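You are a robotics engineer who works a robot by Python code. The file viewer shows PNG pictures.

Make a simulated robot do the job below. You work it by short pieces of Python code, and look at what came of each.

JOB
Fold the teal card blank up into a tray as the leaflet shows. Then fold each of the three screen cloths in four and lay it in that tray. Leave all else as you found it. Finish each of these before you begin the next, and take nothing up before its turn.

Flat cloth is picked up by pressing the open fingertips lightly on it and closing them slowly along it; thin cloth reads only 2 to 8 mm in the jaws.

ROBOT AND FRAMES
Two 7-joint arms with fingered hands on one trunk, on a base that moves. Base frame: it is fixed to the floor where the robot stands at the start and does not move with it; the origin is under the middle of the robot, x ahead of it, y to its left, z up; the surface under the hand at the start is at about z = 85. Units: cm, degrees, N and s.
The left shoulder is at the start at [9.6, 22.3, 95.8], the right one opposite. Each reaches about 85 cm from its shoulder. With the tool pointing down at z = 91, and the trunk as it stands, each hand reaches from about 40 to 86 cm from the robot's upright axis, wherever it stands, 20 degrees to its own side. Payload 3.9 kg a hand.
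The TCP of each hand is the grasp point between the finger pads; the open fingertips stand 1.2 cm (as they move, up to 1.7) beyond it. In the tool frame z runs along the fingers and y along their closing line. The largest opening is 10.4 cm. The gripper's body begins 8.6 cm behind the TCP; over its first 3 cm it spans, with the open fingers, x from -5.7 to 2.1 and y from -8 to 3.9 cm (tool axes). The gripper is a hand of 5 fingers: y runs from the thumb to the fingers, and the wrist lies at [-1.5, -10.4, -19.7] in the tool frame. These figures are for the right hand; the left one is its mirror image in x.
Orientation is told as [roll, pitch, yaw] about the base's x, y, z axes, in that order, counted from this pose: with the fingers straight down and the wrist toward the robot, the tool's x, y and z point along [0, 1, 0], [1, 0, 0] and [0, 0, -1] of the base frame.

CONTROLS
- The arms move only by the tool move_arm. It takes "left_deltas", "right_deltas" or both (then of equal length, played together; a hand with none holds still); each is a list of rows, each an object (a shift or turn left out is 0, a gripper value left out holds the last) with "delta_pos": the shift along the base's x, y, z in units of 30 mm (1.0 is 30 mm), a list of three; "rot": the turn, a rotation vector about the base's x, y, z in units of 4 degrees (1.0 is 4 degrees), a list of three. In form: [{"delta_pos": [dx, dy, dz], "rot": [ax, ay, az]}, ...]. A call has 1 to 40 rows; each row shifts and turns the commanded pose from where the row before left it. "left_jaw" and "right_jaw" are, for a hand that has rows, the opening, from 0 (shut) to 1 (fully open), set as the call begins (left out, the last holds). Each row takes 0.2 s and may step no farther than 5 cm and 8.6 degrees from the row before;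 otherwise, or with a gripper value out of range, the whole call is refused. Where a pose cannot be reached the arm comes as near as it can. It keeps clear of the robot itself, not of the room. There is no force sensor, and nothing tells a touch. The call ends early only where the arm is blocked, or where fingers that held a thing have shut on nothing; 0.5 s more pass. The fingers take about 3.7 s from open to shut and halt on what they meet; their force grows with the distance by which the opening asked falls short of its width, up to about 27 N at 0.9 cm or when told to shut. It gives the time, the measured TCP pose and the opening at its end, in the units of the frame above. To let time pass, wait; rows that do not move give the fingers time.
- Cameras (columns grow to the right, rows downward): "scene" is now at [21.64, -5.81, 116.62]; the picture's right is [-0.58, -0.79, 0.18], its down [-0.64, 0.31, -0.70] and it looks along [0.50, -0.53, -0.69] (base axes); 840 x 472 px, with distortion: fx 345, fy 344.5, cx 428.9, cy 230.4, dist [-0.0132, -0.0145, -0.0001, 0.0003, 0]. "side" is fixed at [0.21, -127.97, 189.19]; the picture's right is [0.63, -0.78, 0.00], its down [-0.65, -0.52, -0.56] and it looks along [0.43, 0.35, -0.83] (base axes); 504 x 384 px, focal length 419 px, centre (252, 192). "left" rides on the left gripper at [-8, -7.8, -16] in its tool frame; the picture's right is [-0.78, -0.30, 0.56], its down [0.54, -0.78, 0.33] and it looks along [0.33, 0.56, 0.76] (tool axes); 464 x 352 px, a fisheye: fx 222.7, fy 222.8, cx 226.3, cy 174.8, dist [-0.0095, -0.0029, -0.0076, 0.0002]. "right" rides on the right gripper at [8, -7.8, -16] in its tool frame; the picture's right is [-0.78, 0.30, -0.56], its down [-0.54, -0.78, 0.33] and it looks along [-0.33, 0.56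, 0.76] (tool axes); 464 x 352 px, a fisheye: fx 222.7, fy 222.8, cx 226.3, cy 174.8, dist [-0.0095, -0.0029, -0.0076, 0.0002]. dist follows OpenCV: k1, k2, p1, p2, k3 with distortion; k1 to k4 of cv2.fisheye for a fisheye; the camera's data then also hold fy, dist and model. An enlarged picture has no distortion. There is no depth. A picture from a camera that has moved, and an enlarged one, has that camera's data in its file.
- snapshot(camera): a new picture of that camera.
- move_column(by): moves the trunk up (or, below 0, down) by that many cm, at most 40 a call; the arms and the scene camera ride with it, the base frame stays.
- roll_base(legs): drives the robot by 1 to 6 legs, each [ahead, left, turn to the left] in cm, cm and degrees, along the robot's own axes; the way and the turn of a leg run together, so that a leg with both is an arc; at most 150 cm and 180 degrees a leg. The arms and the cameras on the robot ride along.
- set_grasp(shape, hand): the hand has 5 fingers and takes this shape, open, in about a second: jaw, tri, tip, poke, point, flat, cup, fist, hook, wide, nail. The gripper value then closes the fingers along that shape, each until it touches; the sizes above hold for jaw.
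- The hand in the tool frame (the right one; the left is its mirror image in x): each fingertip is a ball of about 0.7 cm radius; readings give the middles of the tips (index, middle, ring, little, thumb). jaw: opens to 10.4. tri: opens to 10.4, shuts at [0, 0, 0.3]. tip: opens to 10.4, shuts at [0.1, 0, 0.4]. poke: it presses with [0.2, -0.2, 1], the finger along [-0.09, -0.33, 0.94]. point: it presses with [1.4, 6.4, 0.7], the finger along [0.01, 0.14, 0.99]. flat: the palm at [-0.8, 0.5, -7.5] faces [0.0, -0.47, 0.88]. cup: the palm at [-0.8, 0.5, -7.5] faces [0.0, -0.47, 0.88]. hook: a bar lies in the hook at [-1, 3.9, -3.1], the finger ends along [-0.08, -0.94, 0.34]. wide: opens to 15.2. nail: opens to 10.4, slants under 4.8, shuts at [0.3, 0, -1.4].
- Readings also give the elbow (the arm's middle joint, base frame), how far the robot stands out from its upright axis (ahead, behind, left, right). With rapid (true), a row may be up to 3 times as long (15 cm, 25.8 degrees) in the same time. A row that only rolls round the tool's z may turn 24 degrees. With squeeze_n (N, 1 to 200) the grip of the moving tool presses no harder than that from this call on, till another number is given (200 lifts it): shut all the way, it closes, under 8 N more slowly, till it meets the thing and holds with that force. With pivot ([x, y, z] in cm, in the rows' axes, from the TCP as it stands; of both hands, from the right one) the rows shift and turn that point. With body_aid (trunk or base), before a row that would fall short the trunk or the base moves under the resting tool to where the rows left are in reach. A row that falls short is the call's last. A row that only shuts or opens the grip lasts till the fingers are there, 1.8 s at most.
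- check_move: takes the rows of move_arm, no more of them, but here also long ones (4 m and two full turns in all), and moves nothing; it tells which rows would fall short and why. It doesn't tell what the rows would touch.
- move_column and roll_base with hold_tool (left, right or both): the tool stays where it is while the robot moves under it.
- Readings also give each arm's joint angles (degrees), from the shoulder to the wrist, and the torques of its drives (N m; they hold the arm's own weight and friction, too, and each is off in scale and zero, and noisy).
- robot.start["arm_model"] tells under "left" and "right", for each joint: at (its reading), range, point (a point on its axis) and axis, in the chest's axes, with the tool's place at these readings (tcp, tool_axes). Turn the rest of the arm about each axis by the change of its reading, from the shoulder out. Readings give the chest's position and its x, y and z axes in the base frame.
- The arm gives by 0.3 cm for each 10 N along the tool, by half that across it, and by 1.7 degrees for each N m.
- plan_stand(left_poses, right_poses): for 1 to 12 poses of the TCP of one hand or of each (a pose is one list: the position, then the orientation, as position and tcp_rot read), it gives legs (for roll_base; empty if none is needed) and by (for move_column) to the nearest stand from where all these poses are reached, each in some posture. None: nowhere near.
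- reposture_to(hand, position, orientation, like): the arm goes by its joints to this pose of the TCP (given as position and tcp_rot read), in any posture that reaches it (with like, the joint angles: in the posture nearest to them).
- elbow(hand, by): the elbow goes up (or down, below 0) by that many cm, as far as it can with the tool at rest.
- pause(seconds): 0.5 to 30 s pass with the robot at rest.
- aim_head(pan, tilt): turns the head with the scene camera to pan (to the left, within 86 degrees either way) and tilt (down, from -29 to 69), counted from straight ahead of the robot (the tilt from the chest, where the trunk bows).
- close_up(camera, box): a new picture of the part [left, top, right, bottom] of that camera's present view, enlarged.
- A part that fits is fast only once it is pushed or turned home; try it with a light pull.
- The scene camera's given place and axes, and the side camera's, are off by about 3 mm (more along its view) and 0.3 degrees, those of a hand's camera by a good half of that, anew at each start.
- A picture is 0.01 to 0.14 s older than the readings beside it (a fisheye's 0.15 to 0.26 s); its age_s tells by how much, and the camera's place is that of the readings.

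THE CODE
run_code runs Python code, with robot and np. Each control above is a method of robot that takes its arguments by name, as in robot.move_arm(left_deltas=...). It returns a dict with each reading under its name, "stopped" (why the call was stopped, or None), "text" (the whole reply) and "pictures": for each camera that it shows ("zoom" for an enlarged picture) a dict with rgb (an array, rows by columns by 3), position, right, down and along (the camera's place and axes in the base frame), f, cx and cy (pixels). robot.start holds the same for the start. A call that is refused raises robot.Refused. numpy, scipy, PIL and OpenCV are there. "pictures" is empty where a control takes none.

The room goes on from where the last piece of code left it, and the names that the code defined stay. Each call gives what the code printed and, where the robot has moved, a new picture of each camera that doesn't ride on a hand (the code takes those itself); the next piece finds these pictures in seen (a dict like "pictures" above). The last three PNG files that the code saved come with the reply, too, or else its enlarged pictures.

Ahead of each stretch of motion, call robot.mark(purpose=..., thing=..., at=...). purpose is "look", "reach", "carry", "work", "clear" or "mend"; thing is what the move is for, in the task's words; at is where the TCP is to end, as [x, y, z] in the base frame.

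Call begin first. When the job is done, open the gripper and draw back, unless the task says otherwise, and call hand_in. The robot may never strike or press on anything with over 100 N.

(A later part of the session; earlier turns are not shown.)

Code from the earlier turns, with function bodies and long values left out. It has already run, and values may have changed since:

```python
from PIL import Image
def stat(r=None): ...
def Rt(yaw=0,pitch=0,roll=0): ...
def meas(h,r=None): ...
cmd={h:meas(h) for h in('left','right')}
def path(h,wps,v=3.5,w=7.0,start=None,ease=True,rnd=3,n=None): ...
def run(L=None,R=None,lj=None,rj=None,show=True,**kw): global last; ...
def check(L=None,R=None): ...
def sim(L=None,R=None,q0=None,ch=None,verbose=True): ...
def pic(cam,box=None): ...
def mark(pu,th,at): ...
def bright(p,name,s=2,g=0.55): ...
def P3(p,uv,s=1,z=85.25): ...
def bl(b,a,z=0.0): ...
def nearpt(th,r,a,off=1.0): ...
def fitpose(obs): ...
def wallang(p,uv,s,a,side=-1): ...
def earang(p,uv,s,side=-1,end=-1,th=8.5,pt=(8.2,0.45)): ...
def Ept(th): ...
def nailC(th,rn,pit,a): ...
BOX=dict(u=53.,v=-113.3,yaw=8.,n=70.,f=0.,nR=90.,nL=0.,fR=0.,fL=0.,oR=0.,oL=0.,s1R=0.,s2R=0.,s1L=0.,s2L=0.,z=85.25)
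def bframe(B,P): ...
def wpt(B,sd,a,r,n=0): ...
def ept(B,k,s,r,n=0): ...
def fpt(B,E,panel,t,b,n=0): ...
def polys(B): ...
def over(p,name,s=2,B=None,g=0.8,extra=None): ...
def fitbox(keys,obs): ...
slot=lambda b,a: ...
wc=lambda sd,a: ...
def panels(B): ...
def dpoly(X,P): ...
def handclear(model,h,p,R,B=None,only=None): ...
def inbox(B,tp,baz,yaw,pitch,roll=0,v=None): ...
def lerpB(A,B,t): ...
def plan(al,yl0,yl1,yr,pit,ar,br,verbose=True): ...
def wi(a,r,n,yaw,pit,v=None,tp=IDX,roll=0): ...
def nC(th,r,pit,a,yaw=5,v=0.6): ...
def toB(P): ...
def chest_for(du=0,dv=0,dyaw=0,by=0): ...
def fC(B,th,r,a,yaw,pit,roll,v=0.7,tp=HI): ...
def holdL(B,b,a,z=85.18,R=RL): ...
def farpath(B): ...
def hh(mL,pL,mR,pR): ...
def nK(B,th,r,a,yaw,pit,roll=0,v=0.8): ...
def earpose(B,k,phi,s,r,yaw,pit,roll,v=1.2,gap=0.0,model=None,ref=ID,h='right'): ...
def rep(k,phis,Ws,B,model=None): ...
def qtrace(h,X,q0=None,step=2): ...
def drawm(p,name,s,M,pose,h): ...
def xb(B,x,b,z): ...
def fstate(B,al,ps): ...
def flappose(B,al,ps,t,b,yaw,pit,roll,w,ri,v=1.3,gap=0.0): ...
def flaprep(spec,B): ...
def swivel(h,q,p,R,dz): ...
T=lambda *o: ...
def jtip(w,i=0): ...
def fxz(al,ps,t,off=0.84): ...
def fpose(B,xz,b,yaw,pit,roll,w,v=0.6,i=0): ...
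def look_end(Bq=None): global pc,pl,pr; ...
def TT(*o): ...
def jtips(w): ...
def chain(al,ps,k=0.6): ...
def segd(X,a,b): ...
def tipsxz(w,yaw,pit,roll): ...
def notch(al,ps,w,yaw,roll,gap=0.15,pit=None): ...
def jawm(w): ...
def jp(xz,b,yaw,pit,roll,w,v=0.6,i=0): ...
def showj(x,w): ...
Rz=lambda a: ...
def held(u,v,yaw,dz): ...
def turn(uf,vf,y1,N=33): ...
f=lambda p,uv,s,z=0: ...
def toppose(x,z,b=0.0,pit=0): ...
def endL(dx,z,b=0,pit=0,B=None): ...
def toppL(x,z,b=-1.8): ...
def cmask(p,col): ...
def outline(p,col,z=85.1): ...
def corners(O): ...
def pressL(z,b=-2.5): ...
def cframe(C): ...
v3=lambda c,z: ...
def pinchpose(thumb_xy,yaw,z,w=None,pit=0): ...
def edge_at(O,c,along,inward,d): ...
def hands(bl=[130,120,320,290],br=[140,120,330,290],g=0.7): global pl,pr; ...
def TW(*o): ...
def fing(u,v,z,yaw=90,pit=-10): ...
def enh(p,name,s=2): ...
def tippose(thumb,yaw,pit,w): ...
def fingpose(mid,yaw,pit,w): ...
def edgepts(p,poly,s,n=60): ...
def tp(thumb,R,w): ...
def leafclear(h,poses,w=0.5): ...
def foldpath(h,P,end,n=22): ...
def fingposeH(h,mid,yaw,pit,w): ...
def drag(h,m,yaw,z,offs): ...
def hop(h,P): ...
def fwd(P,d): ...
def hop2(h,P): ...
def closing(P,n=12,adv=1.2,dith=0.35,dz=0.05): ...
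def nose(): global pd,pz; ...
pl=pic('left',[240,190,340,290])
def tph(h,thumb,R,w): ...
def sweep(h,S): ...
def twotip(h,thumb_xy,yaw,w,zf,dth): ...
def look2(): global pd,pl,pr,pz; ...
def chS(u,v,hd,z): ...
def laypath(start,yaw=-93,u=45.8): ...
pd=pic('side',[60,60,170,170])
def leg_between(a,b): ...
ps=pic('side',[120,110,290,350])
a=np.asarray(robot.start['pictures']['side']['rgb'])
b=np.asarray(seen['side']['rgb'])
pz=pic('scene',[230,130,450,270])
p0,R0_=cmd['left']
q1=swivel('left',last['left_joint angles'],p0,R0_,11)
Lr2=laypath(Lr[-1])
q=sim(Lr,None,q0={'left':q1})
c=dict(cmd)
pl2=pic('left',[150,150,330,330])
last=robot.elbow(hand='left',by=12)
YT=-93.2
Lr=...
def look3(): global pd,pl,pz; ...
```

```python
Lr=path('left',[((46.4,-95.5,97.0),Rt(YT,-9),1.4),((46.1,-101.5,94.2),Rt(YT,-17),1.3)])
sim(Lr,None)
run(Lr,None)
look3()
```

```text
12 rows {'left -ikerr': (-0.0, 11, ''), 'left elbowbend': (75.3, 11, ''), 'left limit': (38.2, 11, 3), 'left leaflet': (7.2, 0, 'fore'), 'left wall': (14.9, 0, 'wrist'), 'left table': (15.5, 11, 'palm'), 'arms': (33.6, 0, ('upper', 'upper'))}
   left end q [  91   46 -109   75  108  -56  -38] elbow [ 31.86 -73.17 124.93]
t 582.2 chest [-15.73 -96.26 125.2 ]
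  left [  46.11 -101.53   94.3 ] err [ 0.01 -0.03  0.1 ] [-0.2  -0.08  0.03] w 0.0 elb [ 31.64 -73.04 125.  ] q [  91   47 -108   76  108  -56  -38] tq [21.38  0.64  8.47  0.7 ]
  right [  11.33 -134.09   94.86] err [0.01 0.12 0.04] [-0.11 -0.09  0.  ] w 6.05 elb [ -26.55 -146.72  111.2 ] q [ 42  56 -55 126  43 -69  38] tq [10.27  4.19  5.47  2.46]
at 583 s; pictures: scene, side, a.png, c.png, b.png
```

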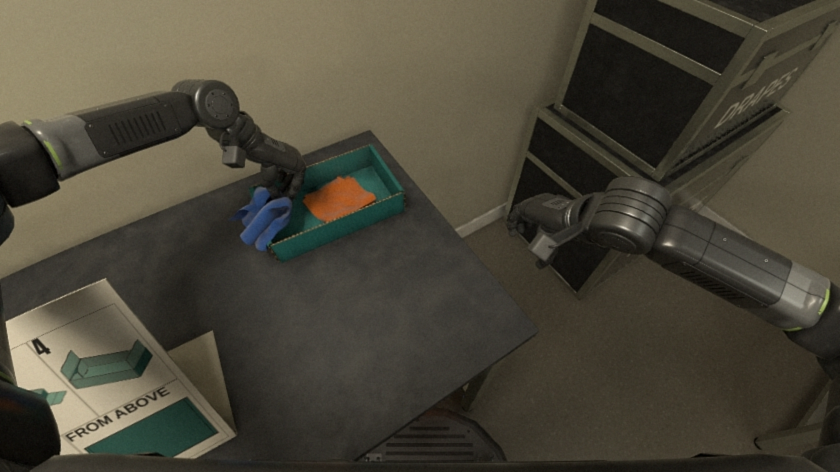

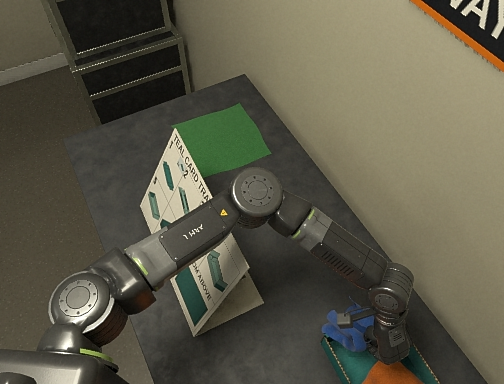

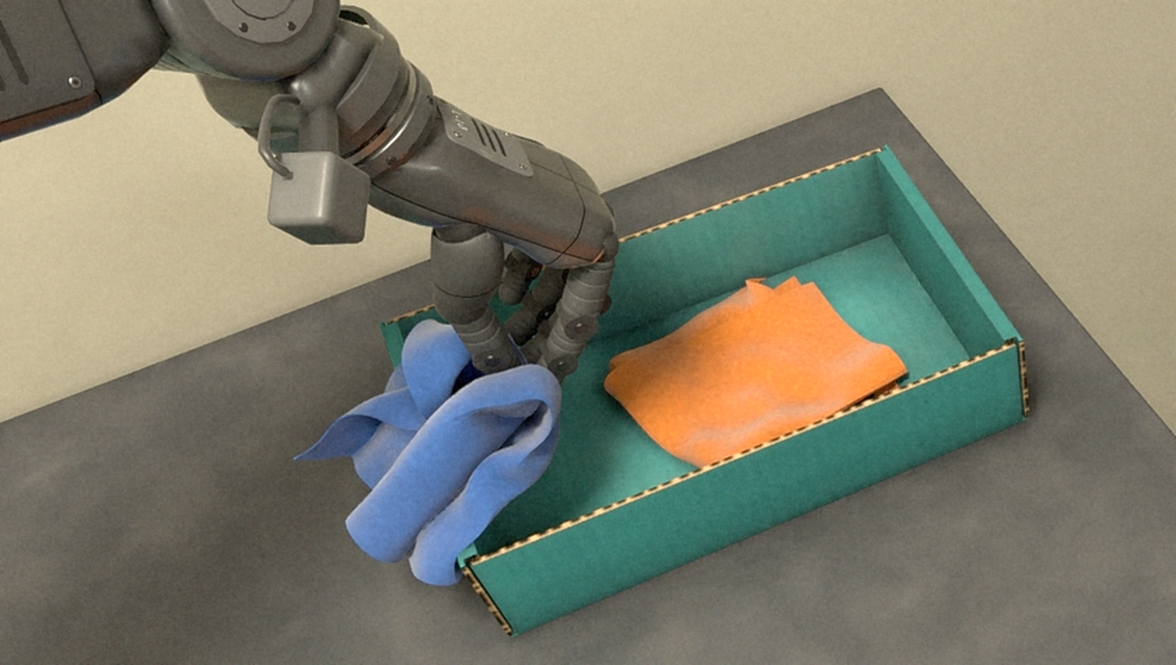

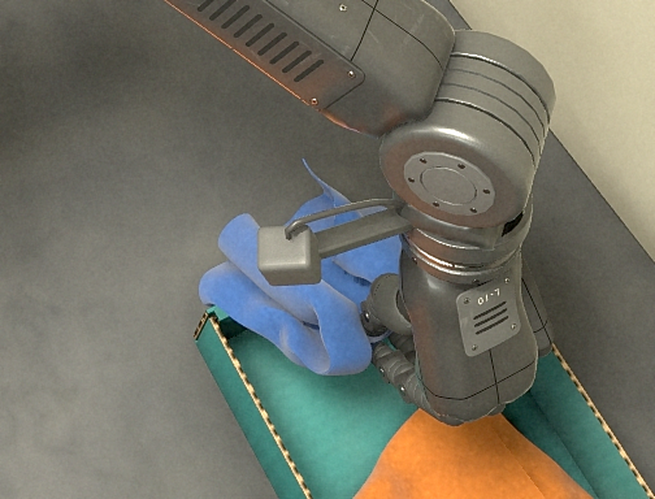

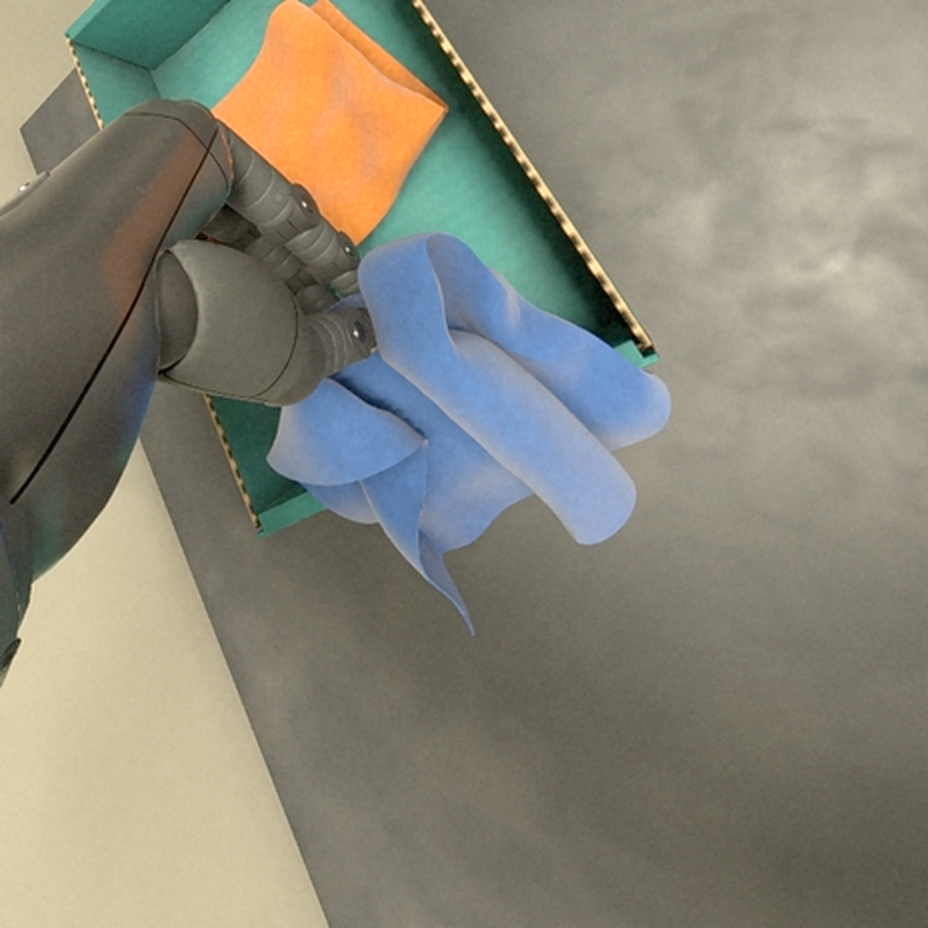

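```python
Lr=path('left',[((47.2,-105,93.2),Rt(YT,-46),1.0)],w=5)
Lr2=path('left',[((47.0,-109.5,90),Rt(YT,-46),1.0)],start=Lr[-1])
sim(Lr+Lr2,None); check(Lr+Lr2,None)
print(handclear(jawm(0.2),'left',*Lr2[-1]),handclear(jawm(0.2),'left',*Lr[-1]))
```

```text
16 rows {'left -ikerr': (-0.0, 15, ''), 'left elbowbend': (21.3, 15, ''), 'left limit': (19.3, 15, 4), 'left leaflet': (8.2, 0, 'upper'), 'left wall': (15.2, 7, 'wrist'), 'left table': (8.7, 15, 'palm'), 'arms': (27.5, 15, ('cam', 'palm'))}
   left end q [  82    4 -116   21  105  -79  -44] elbow [ 27.25 -96.09 119.46]
every row is in reach
left fingertips at the last pose, as now bent (base frame): [[32.2, -141.2, 89.5], [33.9, -141.7, 89.6], [35.2, -142.7, 90.0], [36.1, -144.3, 90.7], [33.1, -140.5, 90.5]]
{'iR': (0.65, 'midP')} {}
at 583 s; pictures: scene, side
```

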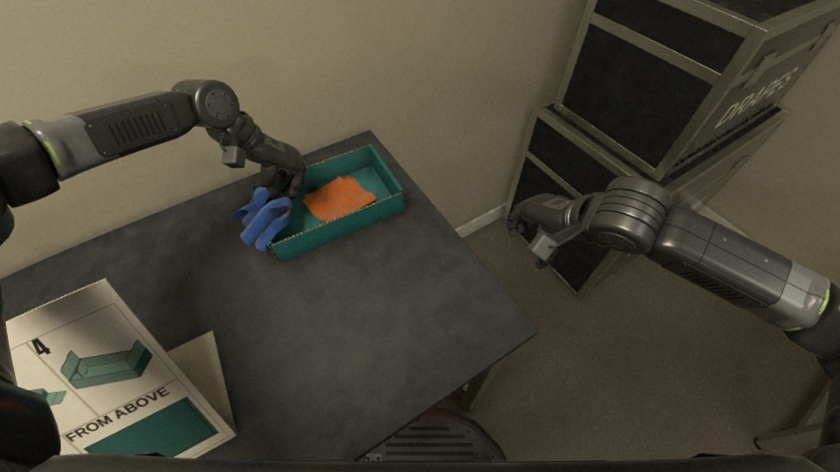

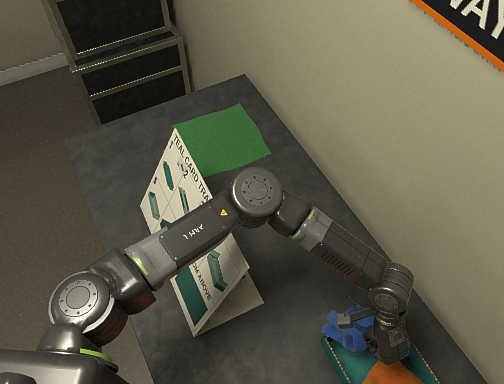

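```python
run(Lr,None)
look3()
```

```text
t 585.3 chest [-15.73 -96.36 125.09]
  left [  47.25 -105.01   93.18] err [ 0.05 -0.01 -0.02] [-0.1   0.08 -0.27] w 0.0 elb [ 30.89 -88.9  124.  ] q [  90   19 -117   46  104  -78  -35] tq [24.4   0.72  5.55 -0.37]
  right [  11.3  -134.15   94.85] err [-0.01  0.06  0.03] [-0.01 -0.1  -0.  ] w 6.05 elb [ -26.55 -146.72  111.1 ] q [ 42  56 -55 126  43 -69  38] tq [10.32  4.42  5.54  2.81]
at 586 s; pictures: scene, side, a.png, c.png, b.png
```

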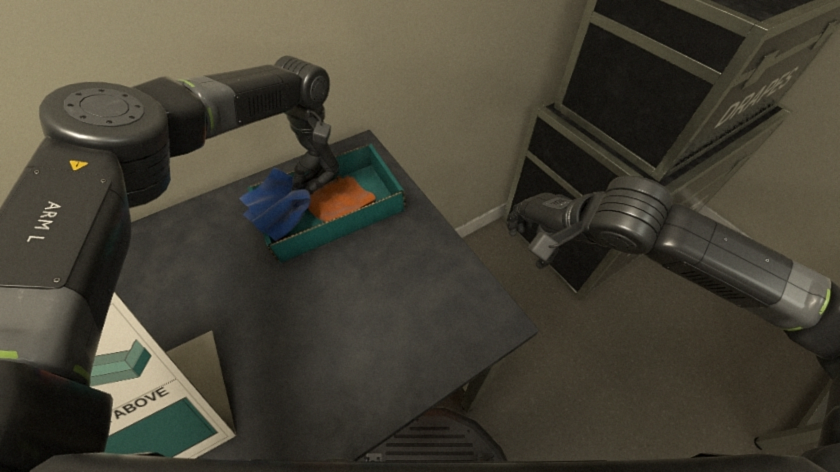

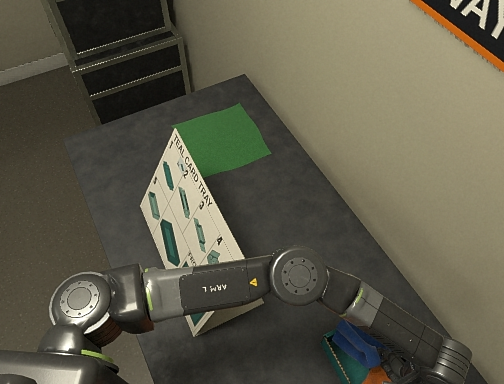

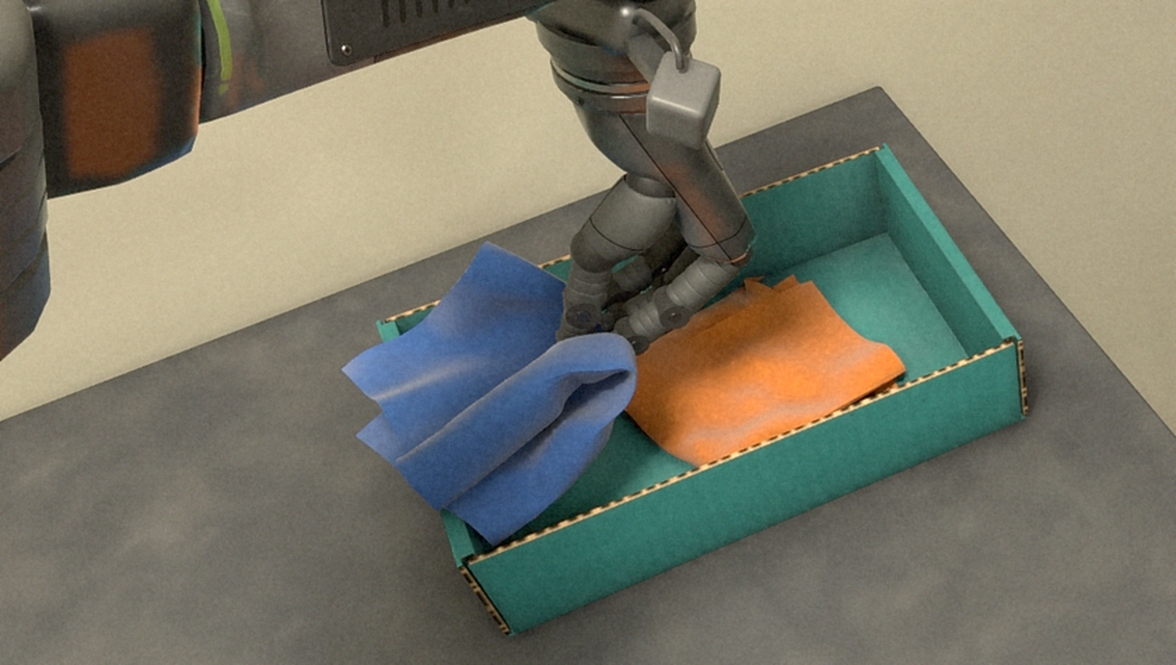

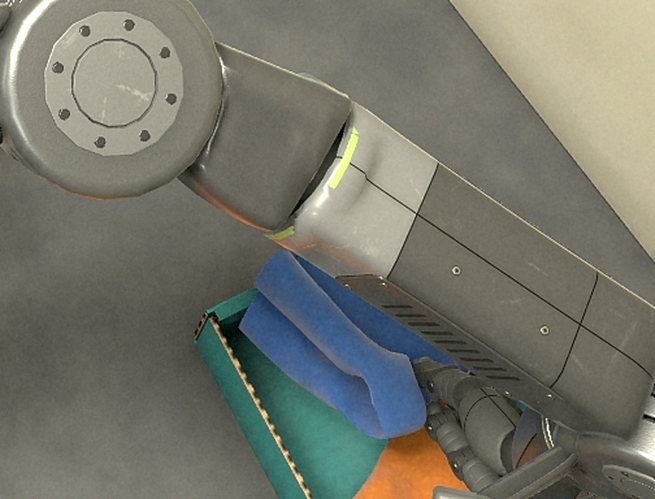

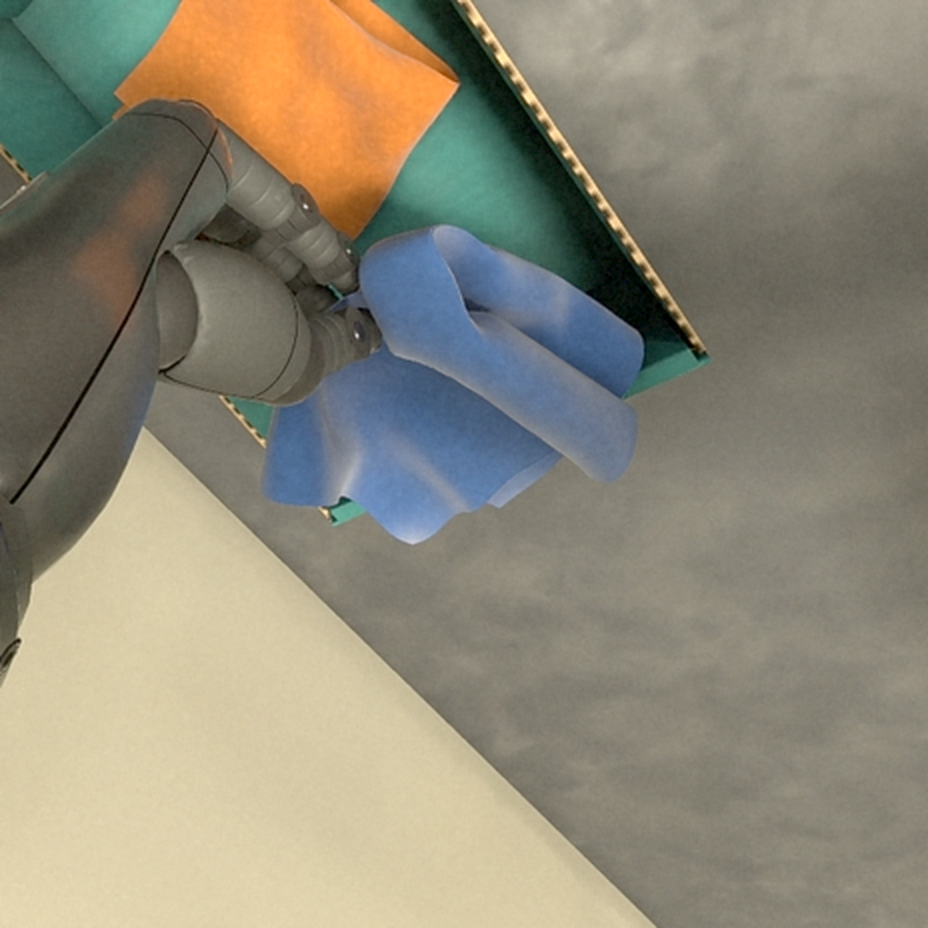

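```python
for n,a,b in [('A',(342,370),(412,543)),('B',(357,436),(500,507)),('foldfar',(485,243),(265,497)),('tubeU',(437,512),(622,478)),('tubeL',(493,545),(643,345))]:
    X,r=TW((pz,a,1.4),(pl,b,2)); print(n,X,r,np.round(np.linalg.norm(X-meas('left')[0]),1))
```

```text
A [ 53.91 -93.27  91.64] [0.07 0.07] 13.6
B [ 49.52 -92.7   91.27] [0.08 0.08] 12.7
foldfar [  52.63 -102.2    96.91] [0.1 0.1] 7.1
tubeU [ 43.09 -94.18  92.56] [1.33 1.33] 11.6
tubeL [ 40.47 -96.06  90.39] [0.34 0.34] 11.6
at 586 s; pictures: none, as the robot has not moved
```

```python
Lr=path('left',[((46.8,-108.6,91.6),Rt(YT,-45),0.9),((46.6,-110.3,89.7),Rt(YT,-42),0.8)],w=5)
sim(Lr,None)
run(Lr,None)
look3()
```

```text
10 rows {'left -ikerr': (-0.0, 9, ''), 'left elbowbend': (29.8, 9, ''), 'left limit': (27.8, 9, 4), 'left leaflet': (9.7, 0, 'upper'), 'left wall': (15.2, 0, 'wrist'), 'left table': (8.9, 9, 'palm'), 'arms': (27.5, 9, ('cam', 'palm'))}
   left end q [  83    8 -115   30  106  -75  -40] elbow [ 28.54 -94.18 120.3 ]
t 587.9 chest [-15.74 -96.39 125.09]
  left [  46.66 -110.31   89.67] err [ 0.06 -0.01 -0.03] [ 0.1  -0.08 -0.01] w 0.0 elb [ 28.48 -93.95 120.3 ] q [  83    9 -113   30  104  -76  -40] tq [25.19  0.44  4.75 -0.58]
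  right [  11.29 -134.16   94.85] err [-0.02  0.06  0.03] [-0.01 -0.1  -0.  ] w 6.05 elb [ -26.55 -146.72  111.1 ] q [ 42  56 -55 126  43 -69  38] tq [10.2   4.88  5.44  2.76]
at 588 s; pictures: scene, side, a.png, c.png, b.png
```

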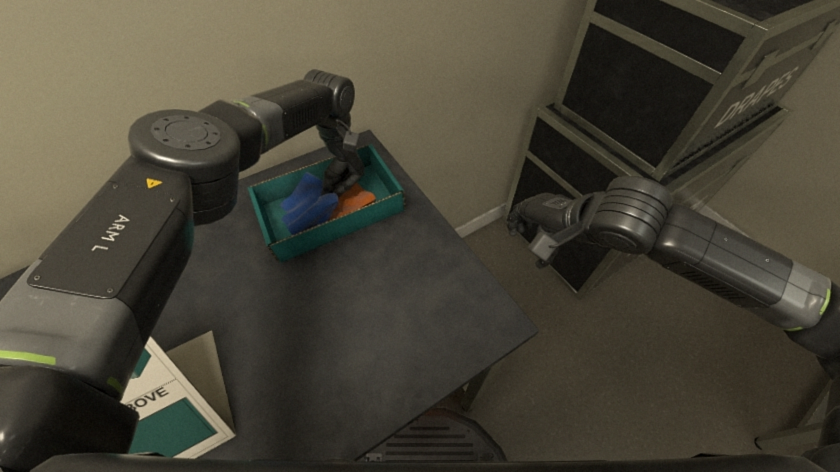

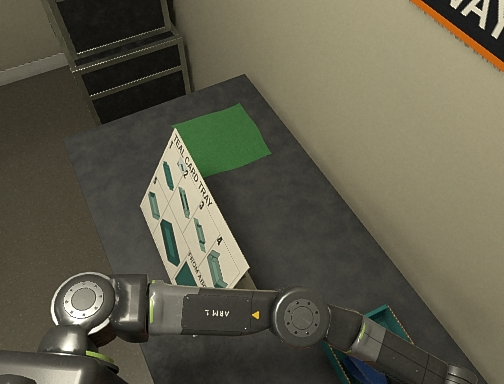

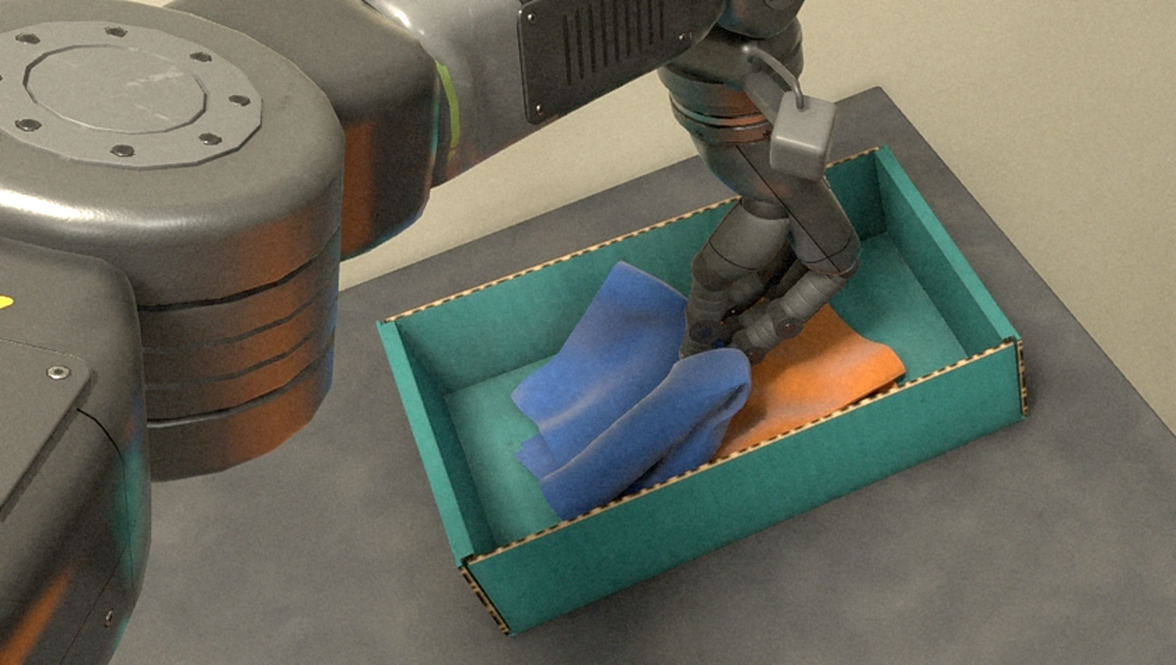

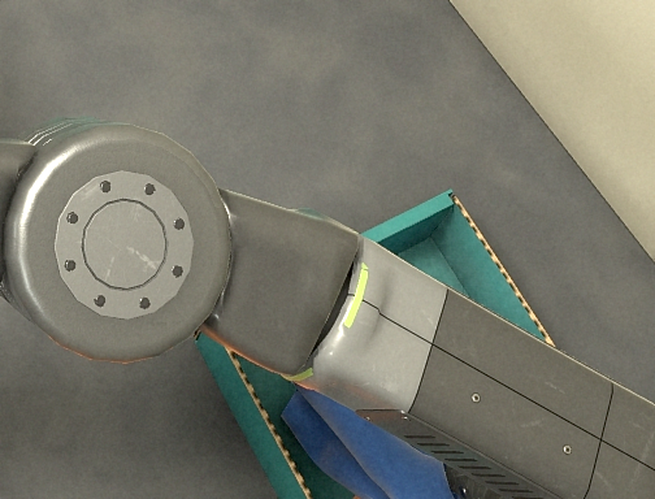

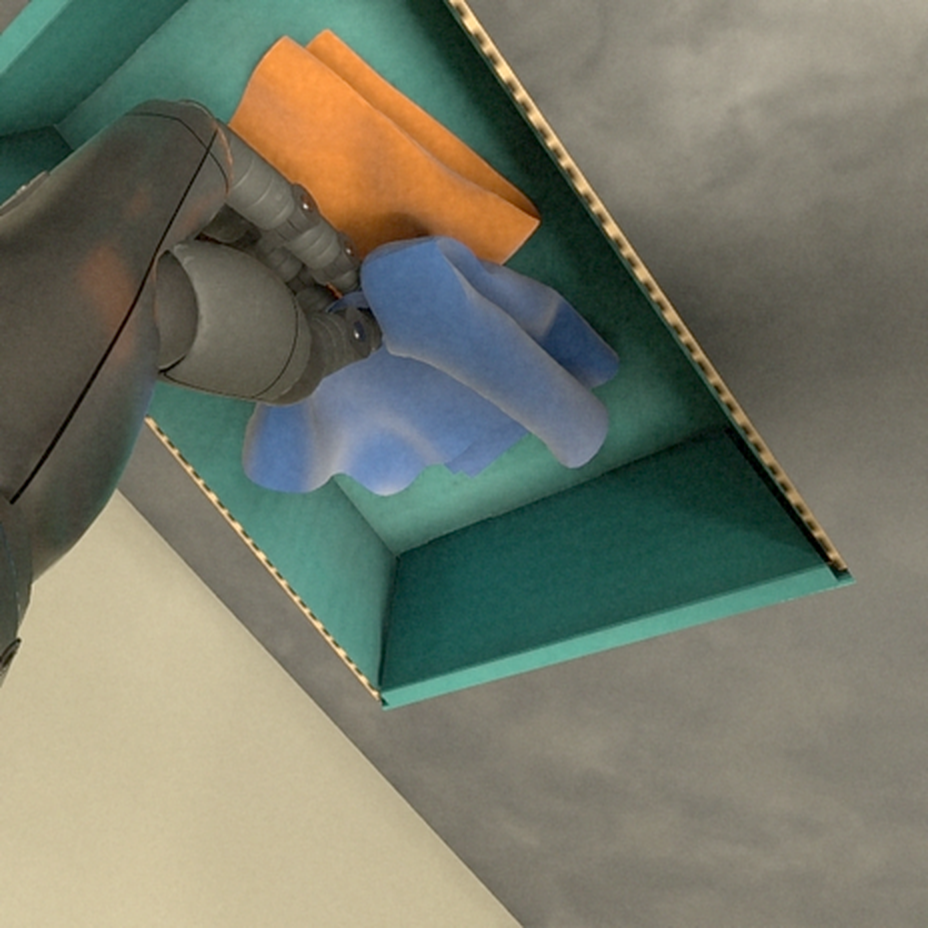

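```python
Lr=path('left',[((46.6,-110.6,90.1),Rt(YT,-42),0.14),((46.4,-114.8,91.0),Rt(YT,-30),0.8),((45.5,-116.5,96),Rt(YT,-14),1.5),((40,-117,101),Rt(YT-6,-4),2.5)],w=5)
sim(Lr,None)
mark('clear','blue screen cloth',Lr[-1][0])
run(Lr,None,lj=2.8/10.4)
look3()
```

```text
18 rows {'left -ikerr': (-0.0, 17, ''), 'left elbowbend': (29.3, 3, ''), 'left limit': (27.3, 3, 4), 'left leaflet': (8.2, 14, 'upper'), 'left wall': (15.7, 9, 'wrist'), 'left table': (8.9, 0, 'palm'), 'arms': (27.4, 3, ('cam', 'palm'))}
   left end q [  92   35 -100   76  111  -53  -33] elbow [ 32.42 -80.18 125.51]
t 593.2 chest [-15.75 -96.33 125.18]
  left [  40.04 -116.92  100.99] err [ 0.04  0.08 -0.01] [0.   0.   0.06] w 2.79 elb [ 32.24 -80.07 126.1 ] q [  93   35 -101   76  112  -52  -33] tq [21.92  0.26  9.3   1.01]
  right [  11.32 -134.13   94.86] err [0.01 0.08 0.04] [-0.01 -0.1  -0.  ] w 6.05 elb [ -26.55 -146.72  111.1 ] q [ 42  56 -55 126  43 -69  38] tq [10.04  4.74  5.51  2.97]
at 593 s; pictures: scene, side, a.png, c.png, b.png
```

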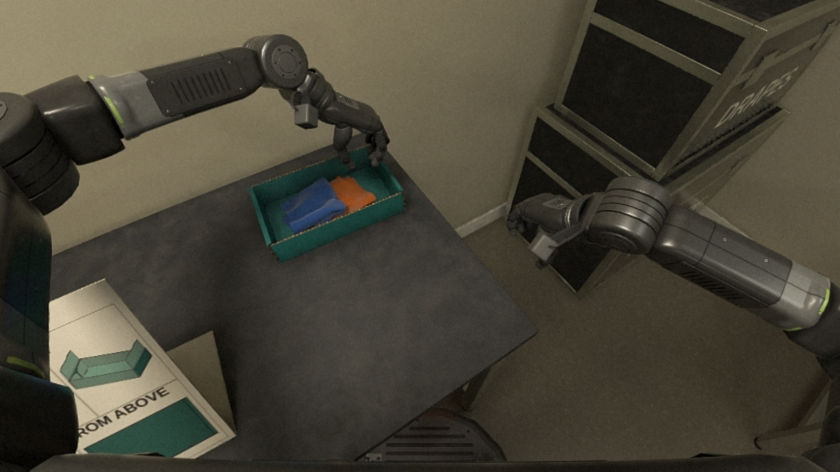

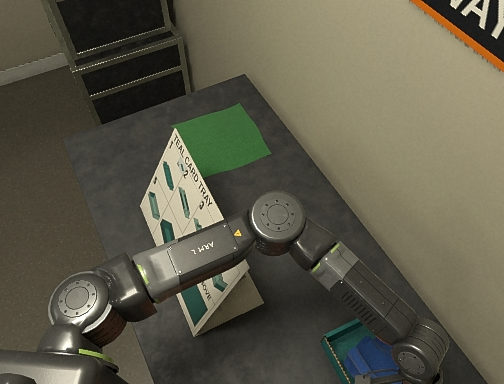

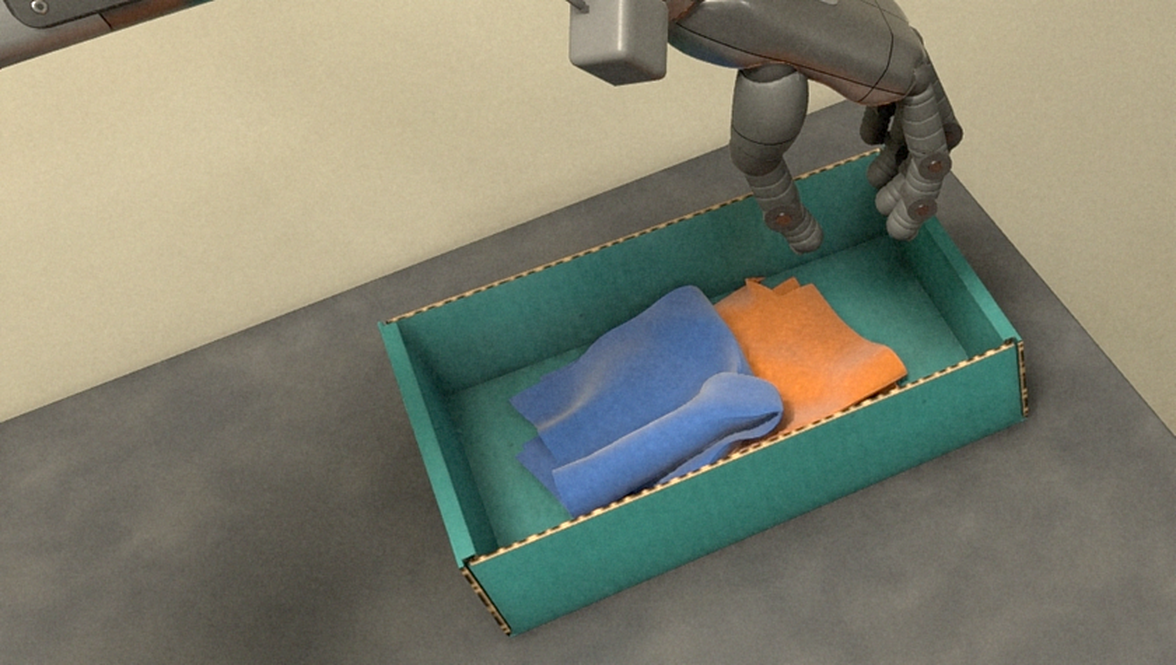

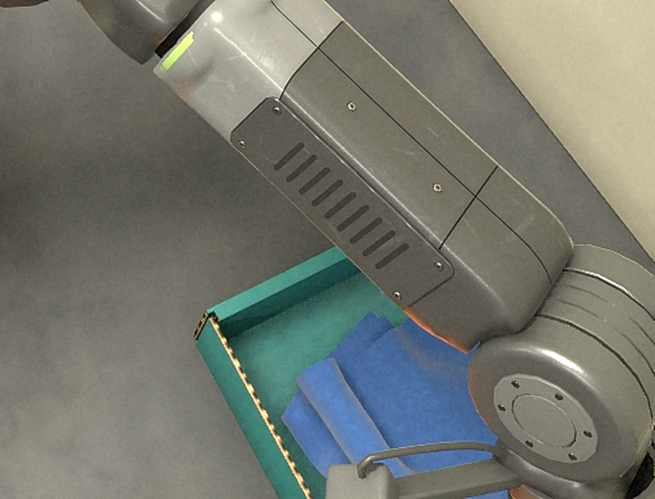

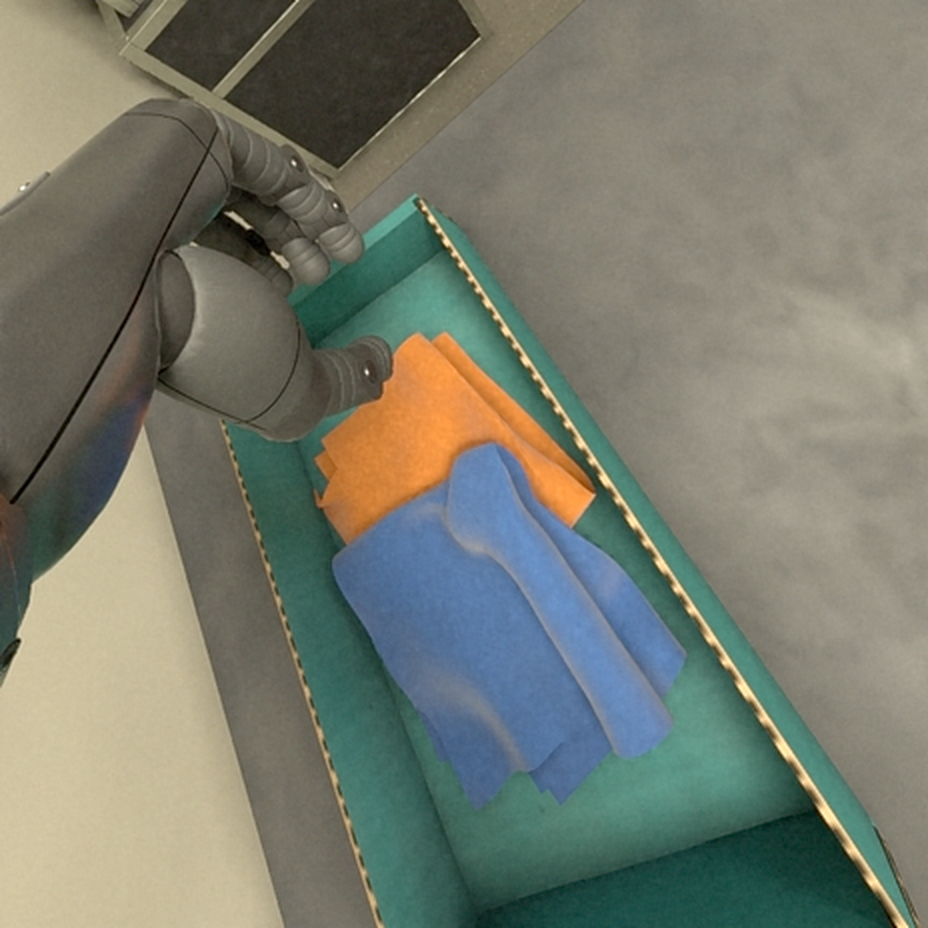

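```python
pl=pic('left',[205,215,325,335]); bright(pl,'b.png',2.6,0.7)
pz=pic('scene',[275,165,360,240]); bright(pz,'a.png',2.0,0.7)
pd=pic('side',[335,325,405,384]); bright(pd,'c.png',2,0.7)
```

```text
at 593 s; pictures: b.png, a.png, c.png
```

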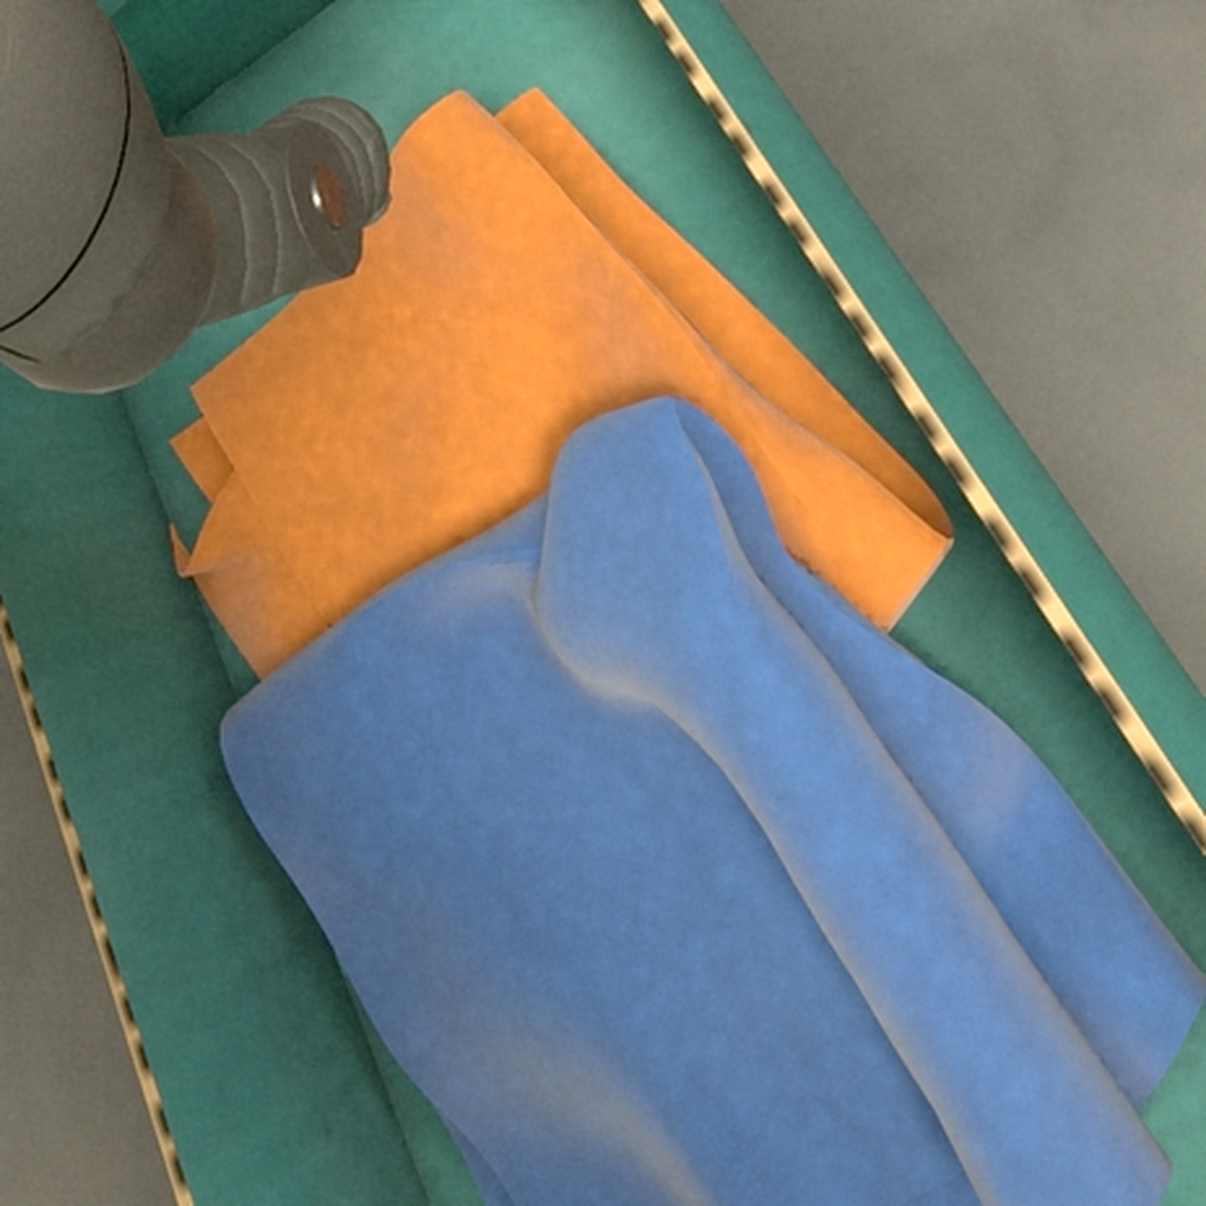

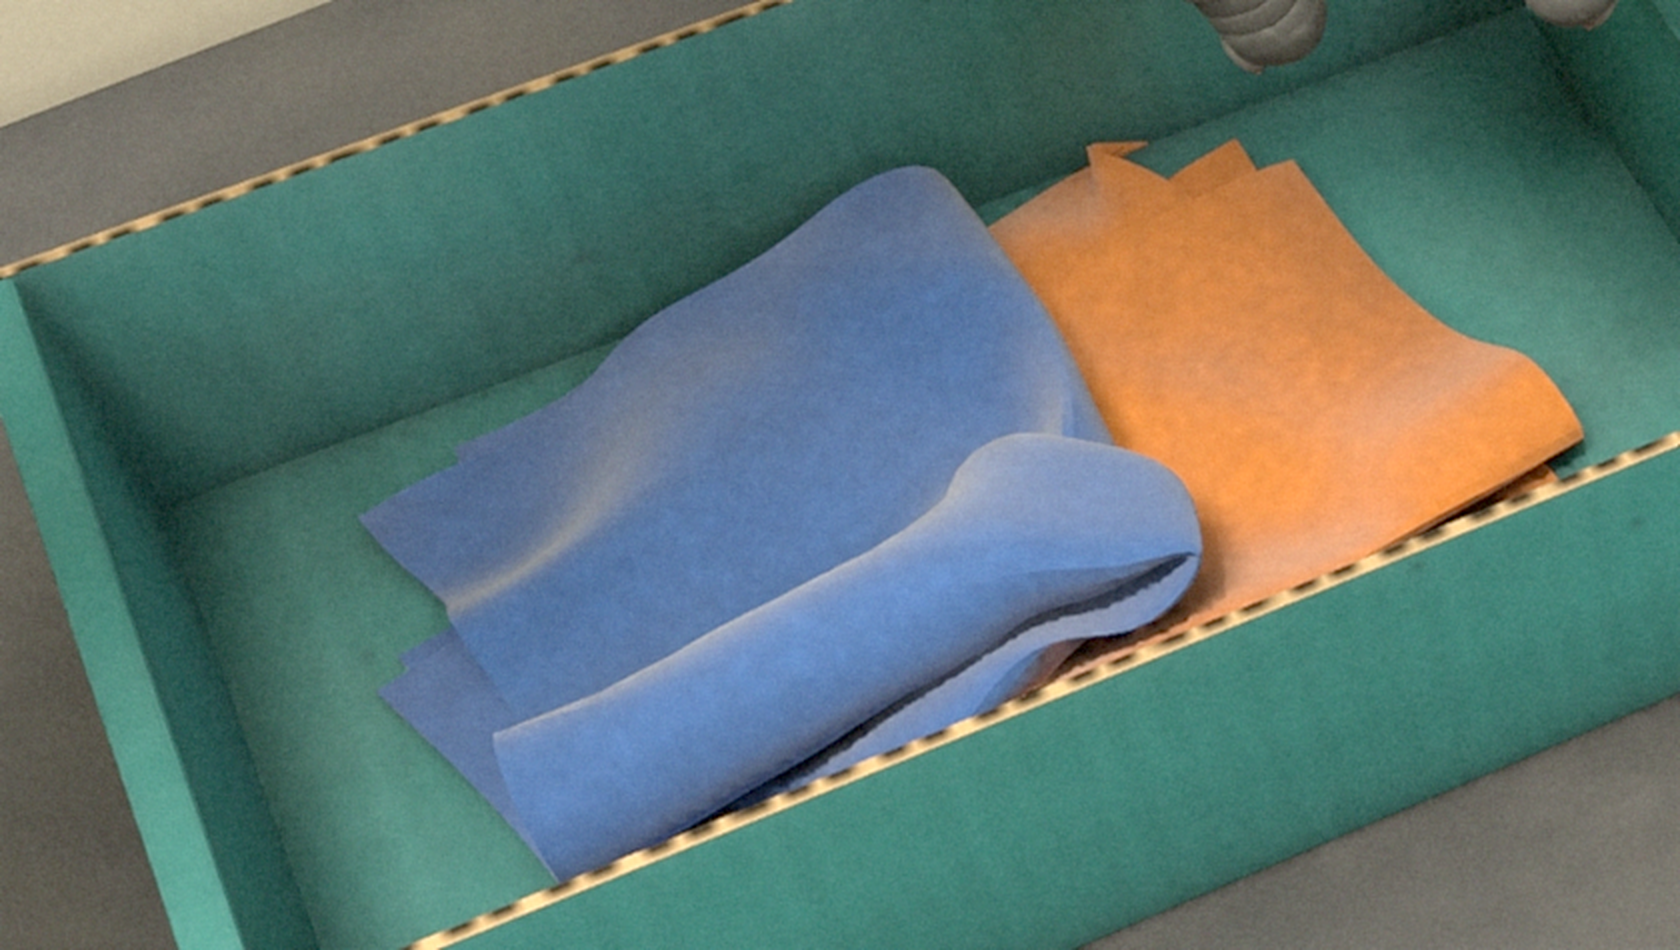

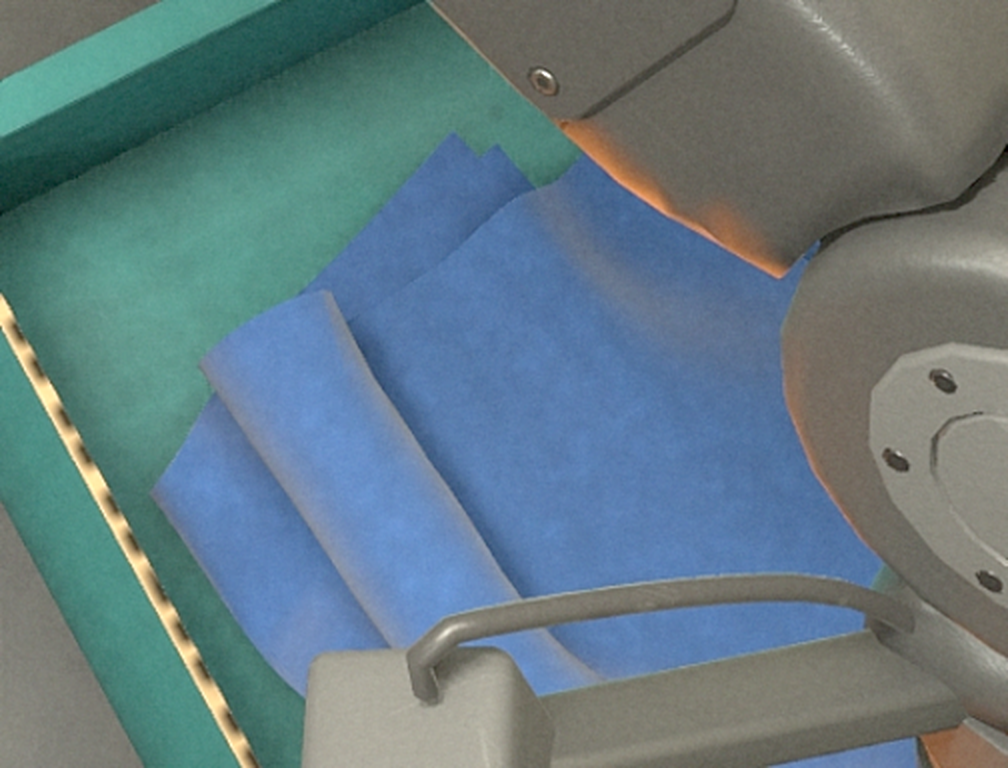

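```python
C4={}
for n,uv,z in [('outerTop',(360,517),85.45),('outerBot',(458,448),85.3),('inner1',(379,692),85.35),('inner2',(399,657),85.3)]:
    C4[n]=P3(pz,uv,2,z); print(n,np.round(C4[n],1))
ks=list(C4); print([(a,b,round(float(np.linalg.norm(C4[a]-C4[b])),1)) for i,a in enumerate(ks) for b in ks[i+1:]])
print('tubeU top',TW((pz,(497,735),2),(pd,(328,292),2)))
print('tubeL',P3(pd,(152,492),2,85.5),'tubeU near',P3(pd,(200,365),2,86.3))
print('centre',TW((pz,(1197,553),2),(pl,(675,398),2.6)),'fold far',TW((pz,(925,168),2),(pl,(225,720),2.6)))
print('knob',TW((pz,(965,465),2),(pl,(560,665),2.6)))
```

```text
outerTop [ 53.7 -99.6  85.4]
outerBot [  54.6 -101.7   85.3]
inner1 [ 49.7 -98.6  85.4]
inner2 [ 50.3 -99.2  85.3]
[('outerTop', 'outerBot', 2.2), ('outerTop', 'inner1', 4.2), ('outerTop', 'inner2', 3.4), ('outerBot', 'inner1', 5.7), ('outerBot', 'inner2', 4.9), ('inner1', 'inner2', 0.8)]
tubeU top (array([  44.82, -100.16,   88.43]), array([0.02, 0.02]))
tubeL [  40.88 -101.24   85.5 ] tubeU near [ 42.69 -99.92  86.3 ]
centre (array([  42.53, -111.65,   88.03]), array([0.02, 0.02])) fold far (array([  54.82, -111.5 ,   87.03]), array([0.07, 0.07]))
knob (array([  47.57, -109.19,   86.96]), array([0.01, 0.01]))
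at 593 s; pictures: none, as the robot has not moved
```

```python
print(BOX); print([(n,np.round(P.mean(0),1).tolist()) for n,P in panels(BOX)])
print('outer top edge',[np.round(P3(pz,uv,2,z),1).tolist() for uv,z in [((447,610),86.0),((480,670),85.5),((510,720),85.45)]], [np.round(P3(pd,uv,2,z),1).tolist() for uv,z in [((535,190),86.0),((450,248),85.5),((355,317),85.45),((305,288),85.35)]])
def idxpose(pt,yaw,pit,roll,w=0):
    R=Rt(yaw,pit,roll); return (np.array(pt,float)-R@(jtips(w)[0]*[-1,1,1]),R)
for pit in (-22,-28,-33):
    P=idxpose((49.2,-99.55,86.15),-90,pit,18)
    M=jawm(0); X=np.array([c*[-1,1,1] for c,r,n in M])@P[1].T+P[0]; r=np.array([r for c,r,n in M])
    low=sorted([(round(float(x[2]-rr-85.25),2),m[2],np.round(x[:2],1).tolist()) for x,rr,m in zip(X,r,M)])[:9]
    wall=[(round(float(-96.35-0.056*(49-x[0])*-1-x[1]-rr),2),m[2],round(float(x[2]),1)) for x,rr,m in zip(X,r,M) if x[2]-rr<91.4]
    print(pit,sorted(wall)[:3],low)
```

```text
{'u': 46.83601394088541, 'v': -109.63624654932663, 'yaw': -3.232426881874709, 'n': 90, 'f': 90, 'nR': 90, 'nL': 90, 'fR': 90, 'fL': 90, 'oR': 90, 'oL': 90, 's1R': 90, 's2R': 90, 's1L': 90, 's2L': 90, 'z': 85.25}
[('base', [46.8, -109.6, 85.2]), ('n', [38.0, -109.1, 88.3]), ('nR', [42.1, -123.5, 88.0]), ('nL', [43.7, -95.4, 88.0]), ('f', [55.7, -110.1, 88.3]), ('fR', [49.9, -123.9, 88.0]), ('fL', [51.5, -95.8, 88.0]), ('oR', [46.0, -123.9, 88.4]), ('iR', [46.4, -117.9, 86.7]), ('oL', [47.6, -95.4, 88.4]), ('iL', [47.3, -101.3, 86.7])]
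outer top edge [[50.2, -100.3, 86.0], [49.1, -100.3, 85.5], [47.8, -100.4, 85.4]] [[50.1, -100.3, 86.0], [48.2, -100.3, 85.5], [46.0, -100.5, 85.4], [45.5, -99.6, 85.4]]
-22 [(-0.86, 'th', 92.8), (-0.52, 'th', 91.8), (-0.29, 'th', 90.9)] [(0.22, 'idxT', [49.2, -99.6]), (0.42, 'idxT', [49.1, -100.1]), (0.63, 'idxT', [48.9, -100.7]), (0.7, 'midT', [50.8, -99.7]), (0.84, 'idxD', [48.8, -101.2]), (0.87, 'midT', [50.7, -100.3]), (0.93, 'th', [49.7, -98.2]), (1.04, 'midT', [50.5, -100.9]), (1.22, 'midD', [50.4, -101.5])]
-28 [(0.08, 'th', 92.1), (0.22, 'th', 91.1), (0.35, 'th', 90.2)] [(0.22, 'idxT', [49.2, -99.6]), (0.36, 'idxT', [49.1, -100.1]), (0.51, 'idxT', [48.9, -100.7]), (0.66, 'idxD', [48.8, -101.3]), (0.68, 'midT', [50.8, -99.8]), (0.79, 'midT', [50.7, -100.4]), (0.9, 'midT', [50.5, -101.0]), (1.02, 'midD', [50.4, -101.6]), (1.06, 'th', [49.7, -98.3])]
-33 [(0.61, 'th', 92.2), (0.66, 'th', 91.3), (0.72, 'th', 90.4)] [(0.22, 'idxT', [49.2, -99.6]), (0.31, 'idxT', [49.1, -100.1]), (0.4, 'idxT', [48.9, -100.7]), (0.51, 'idxD', [48.8, -101.3]), (0.66, 'midT', [50.8, -99.8]), (0.71, 'midT', [50.7, -100.4]), (0.77, 'midT', [50.5, -101.0]), (0.84, 'midD', [50.4, -101.6]), (0.94, 'idxD', [48.6, -101.9])]
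at 593 s; pictures: none, as the robot has not moved
```

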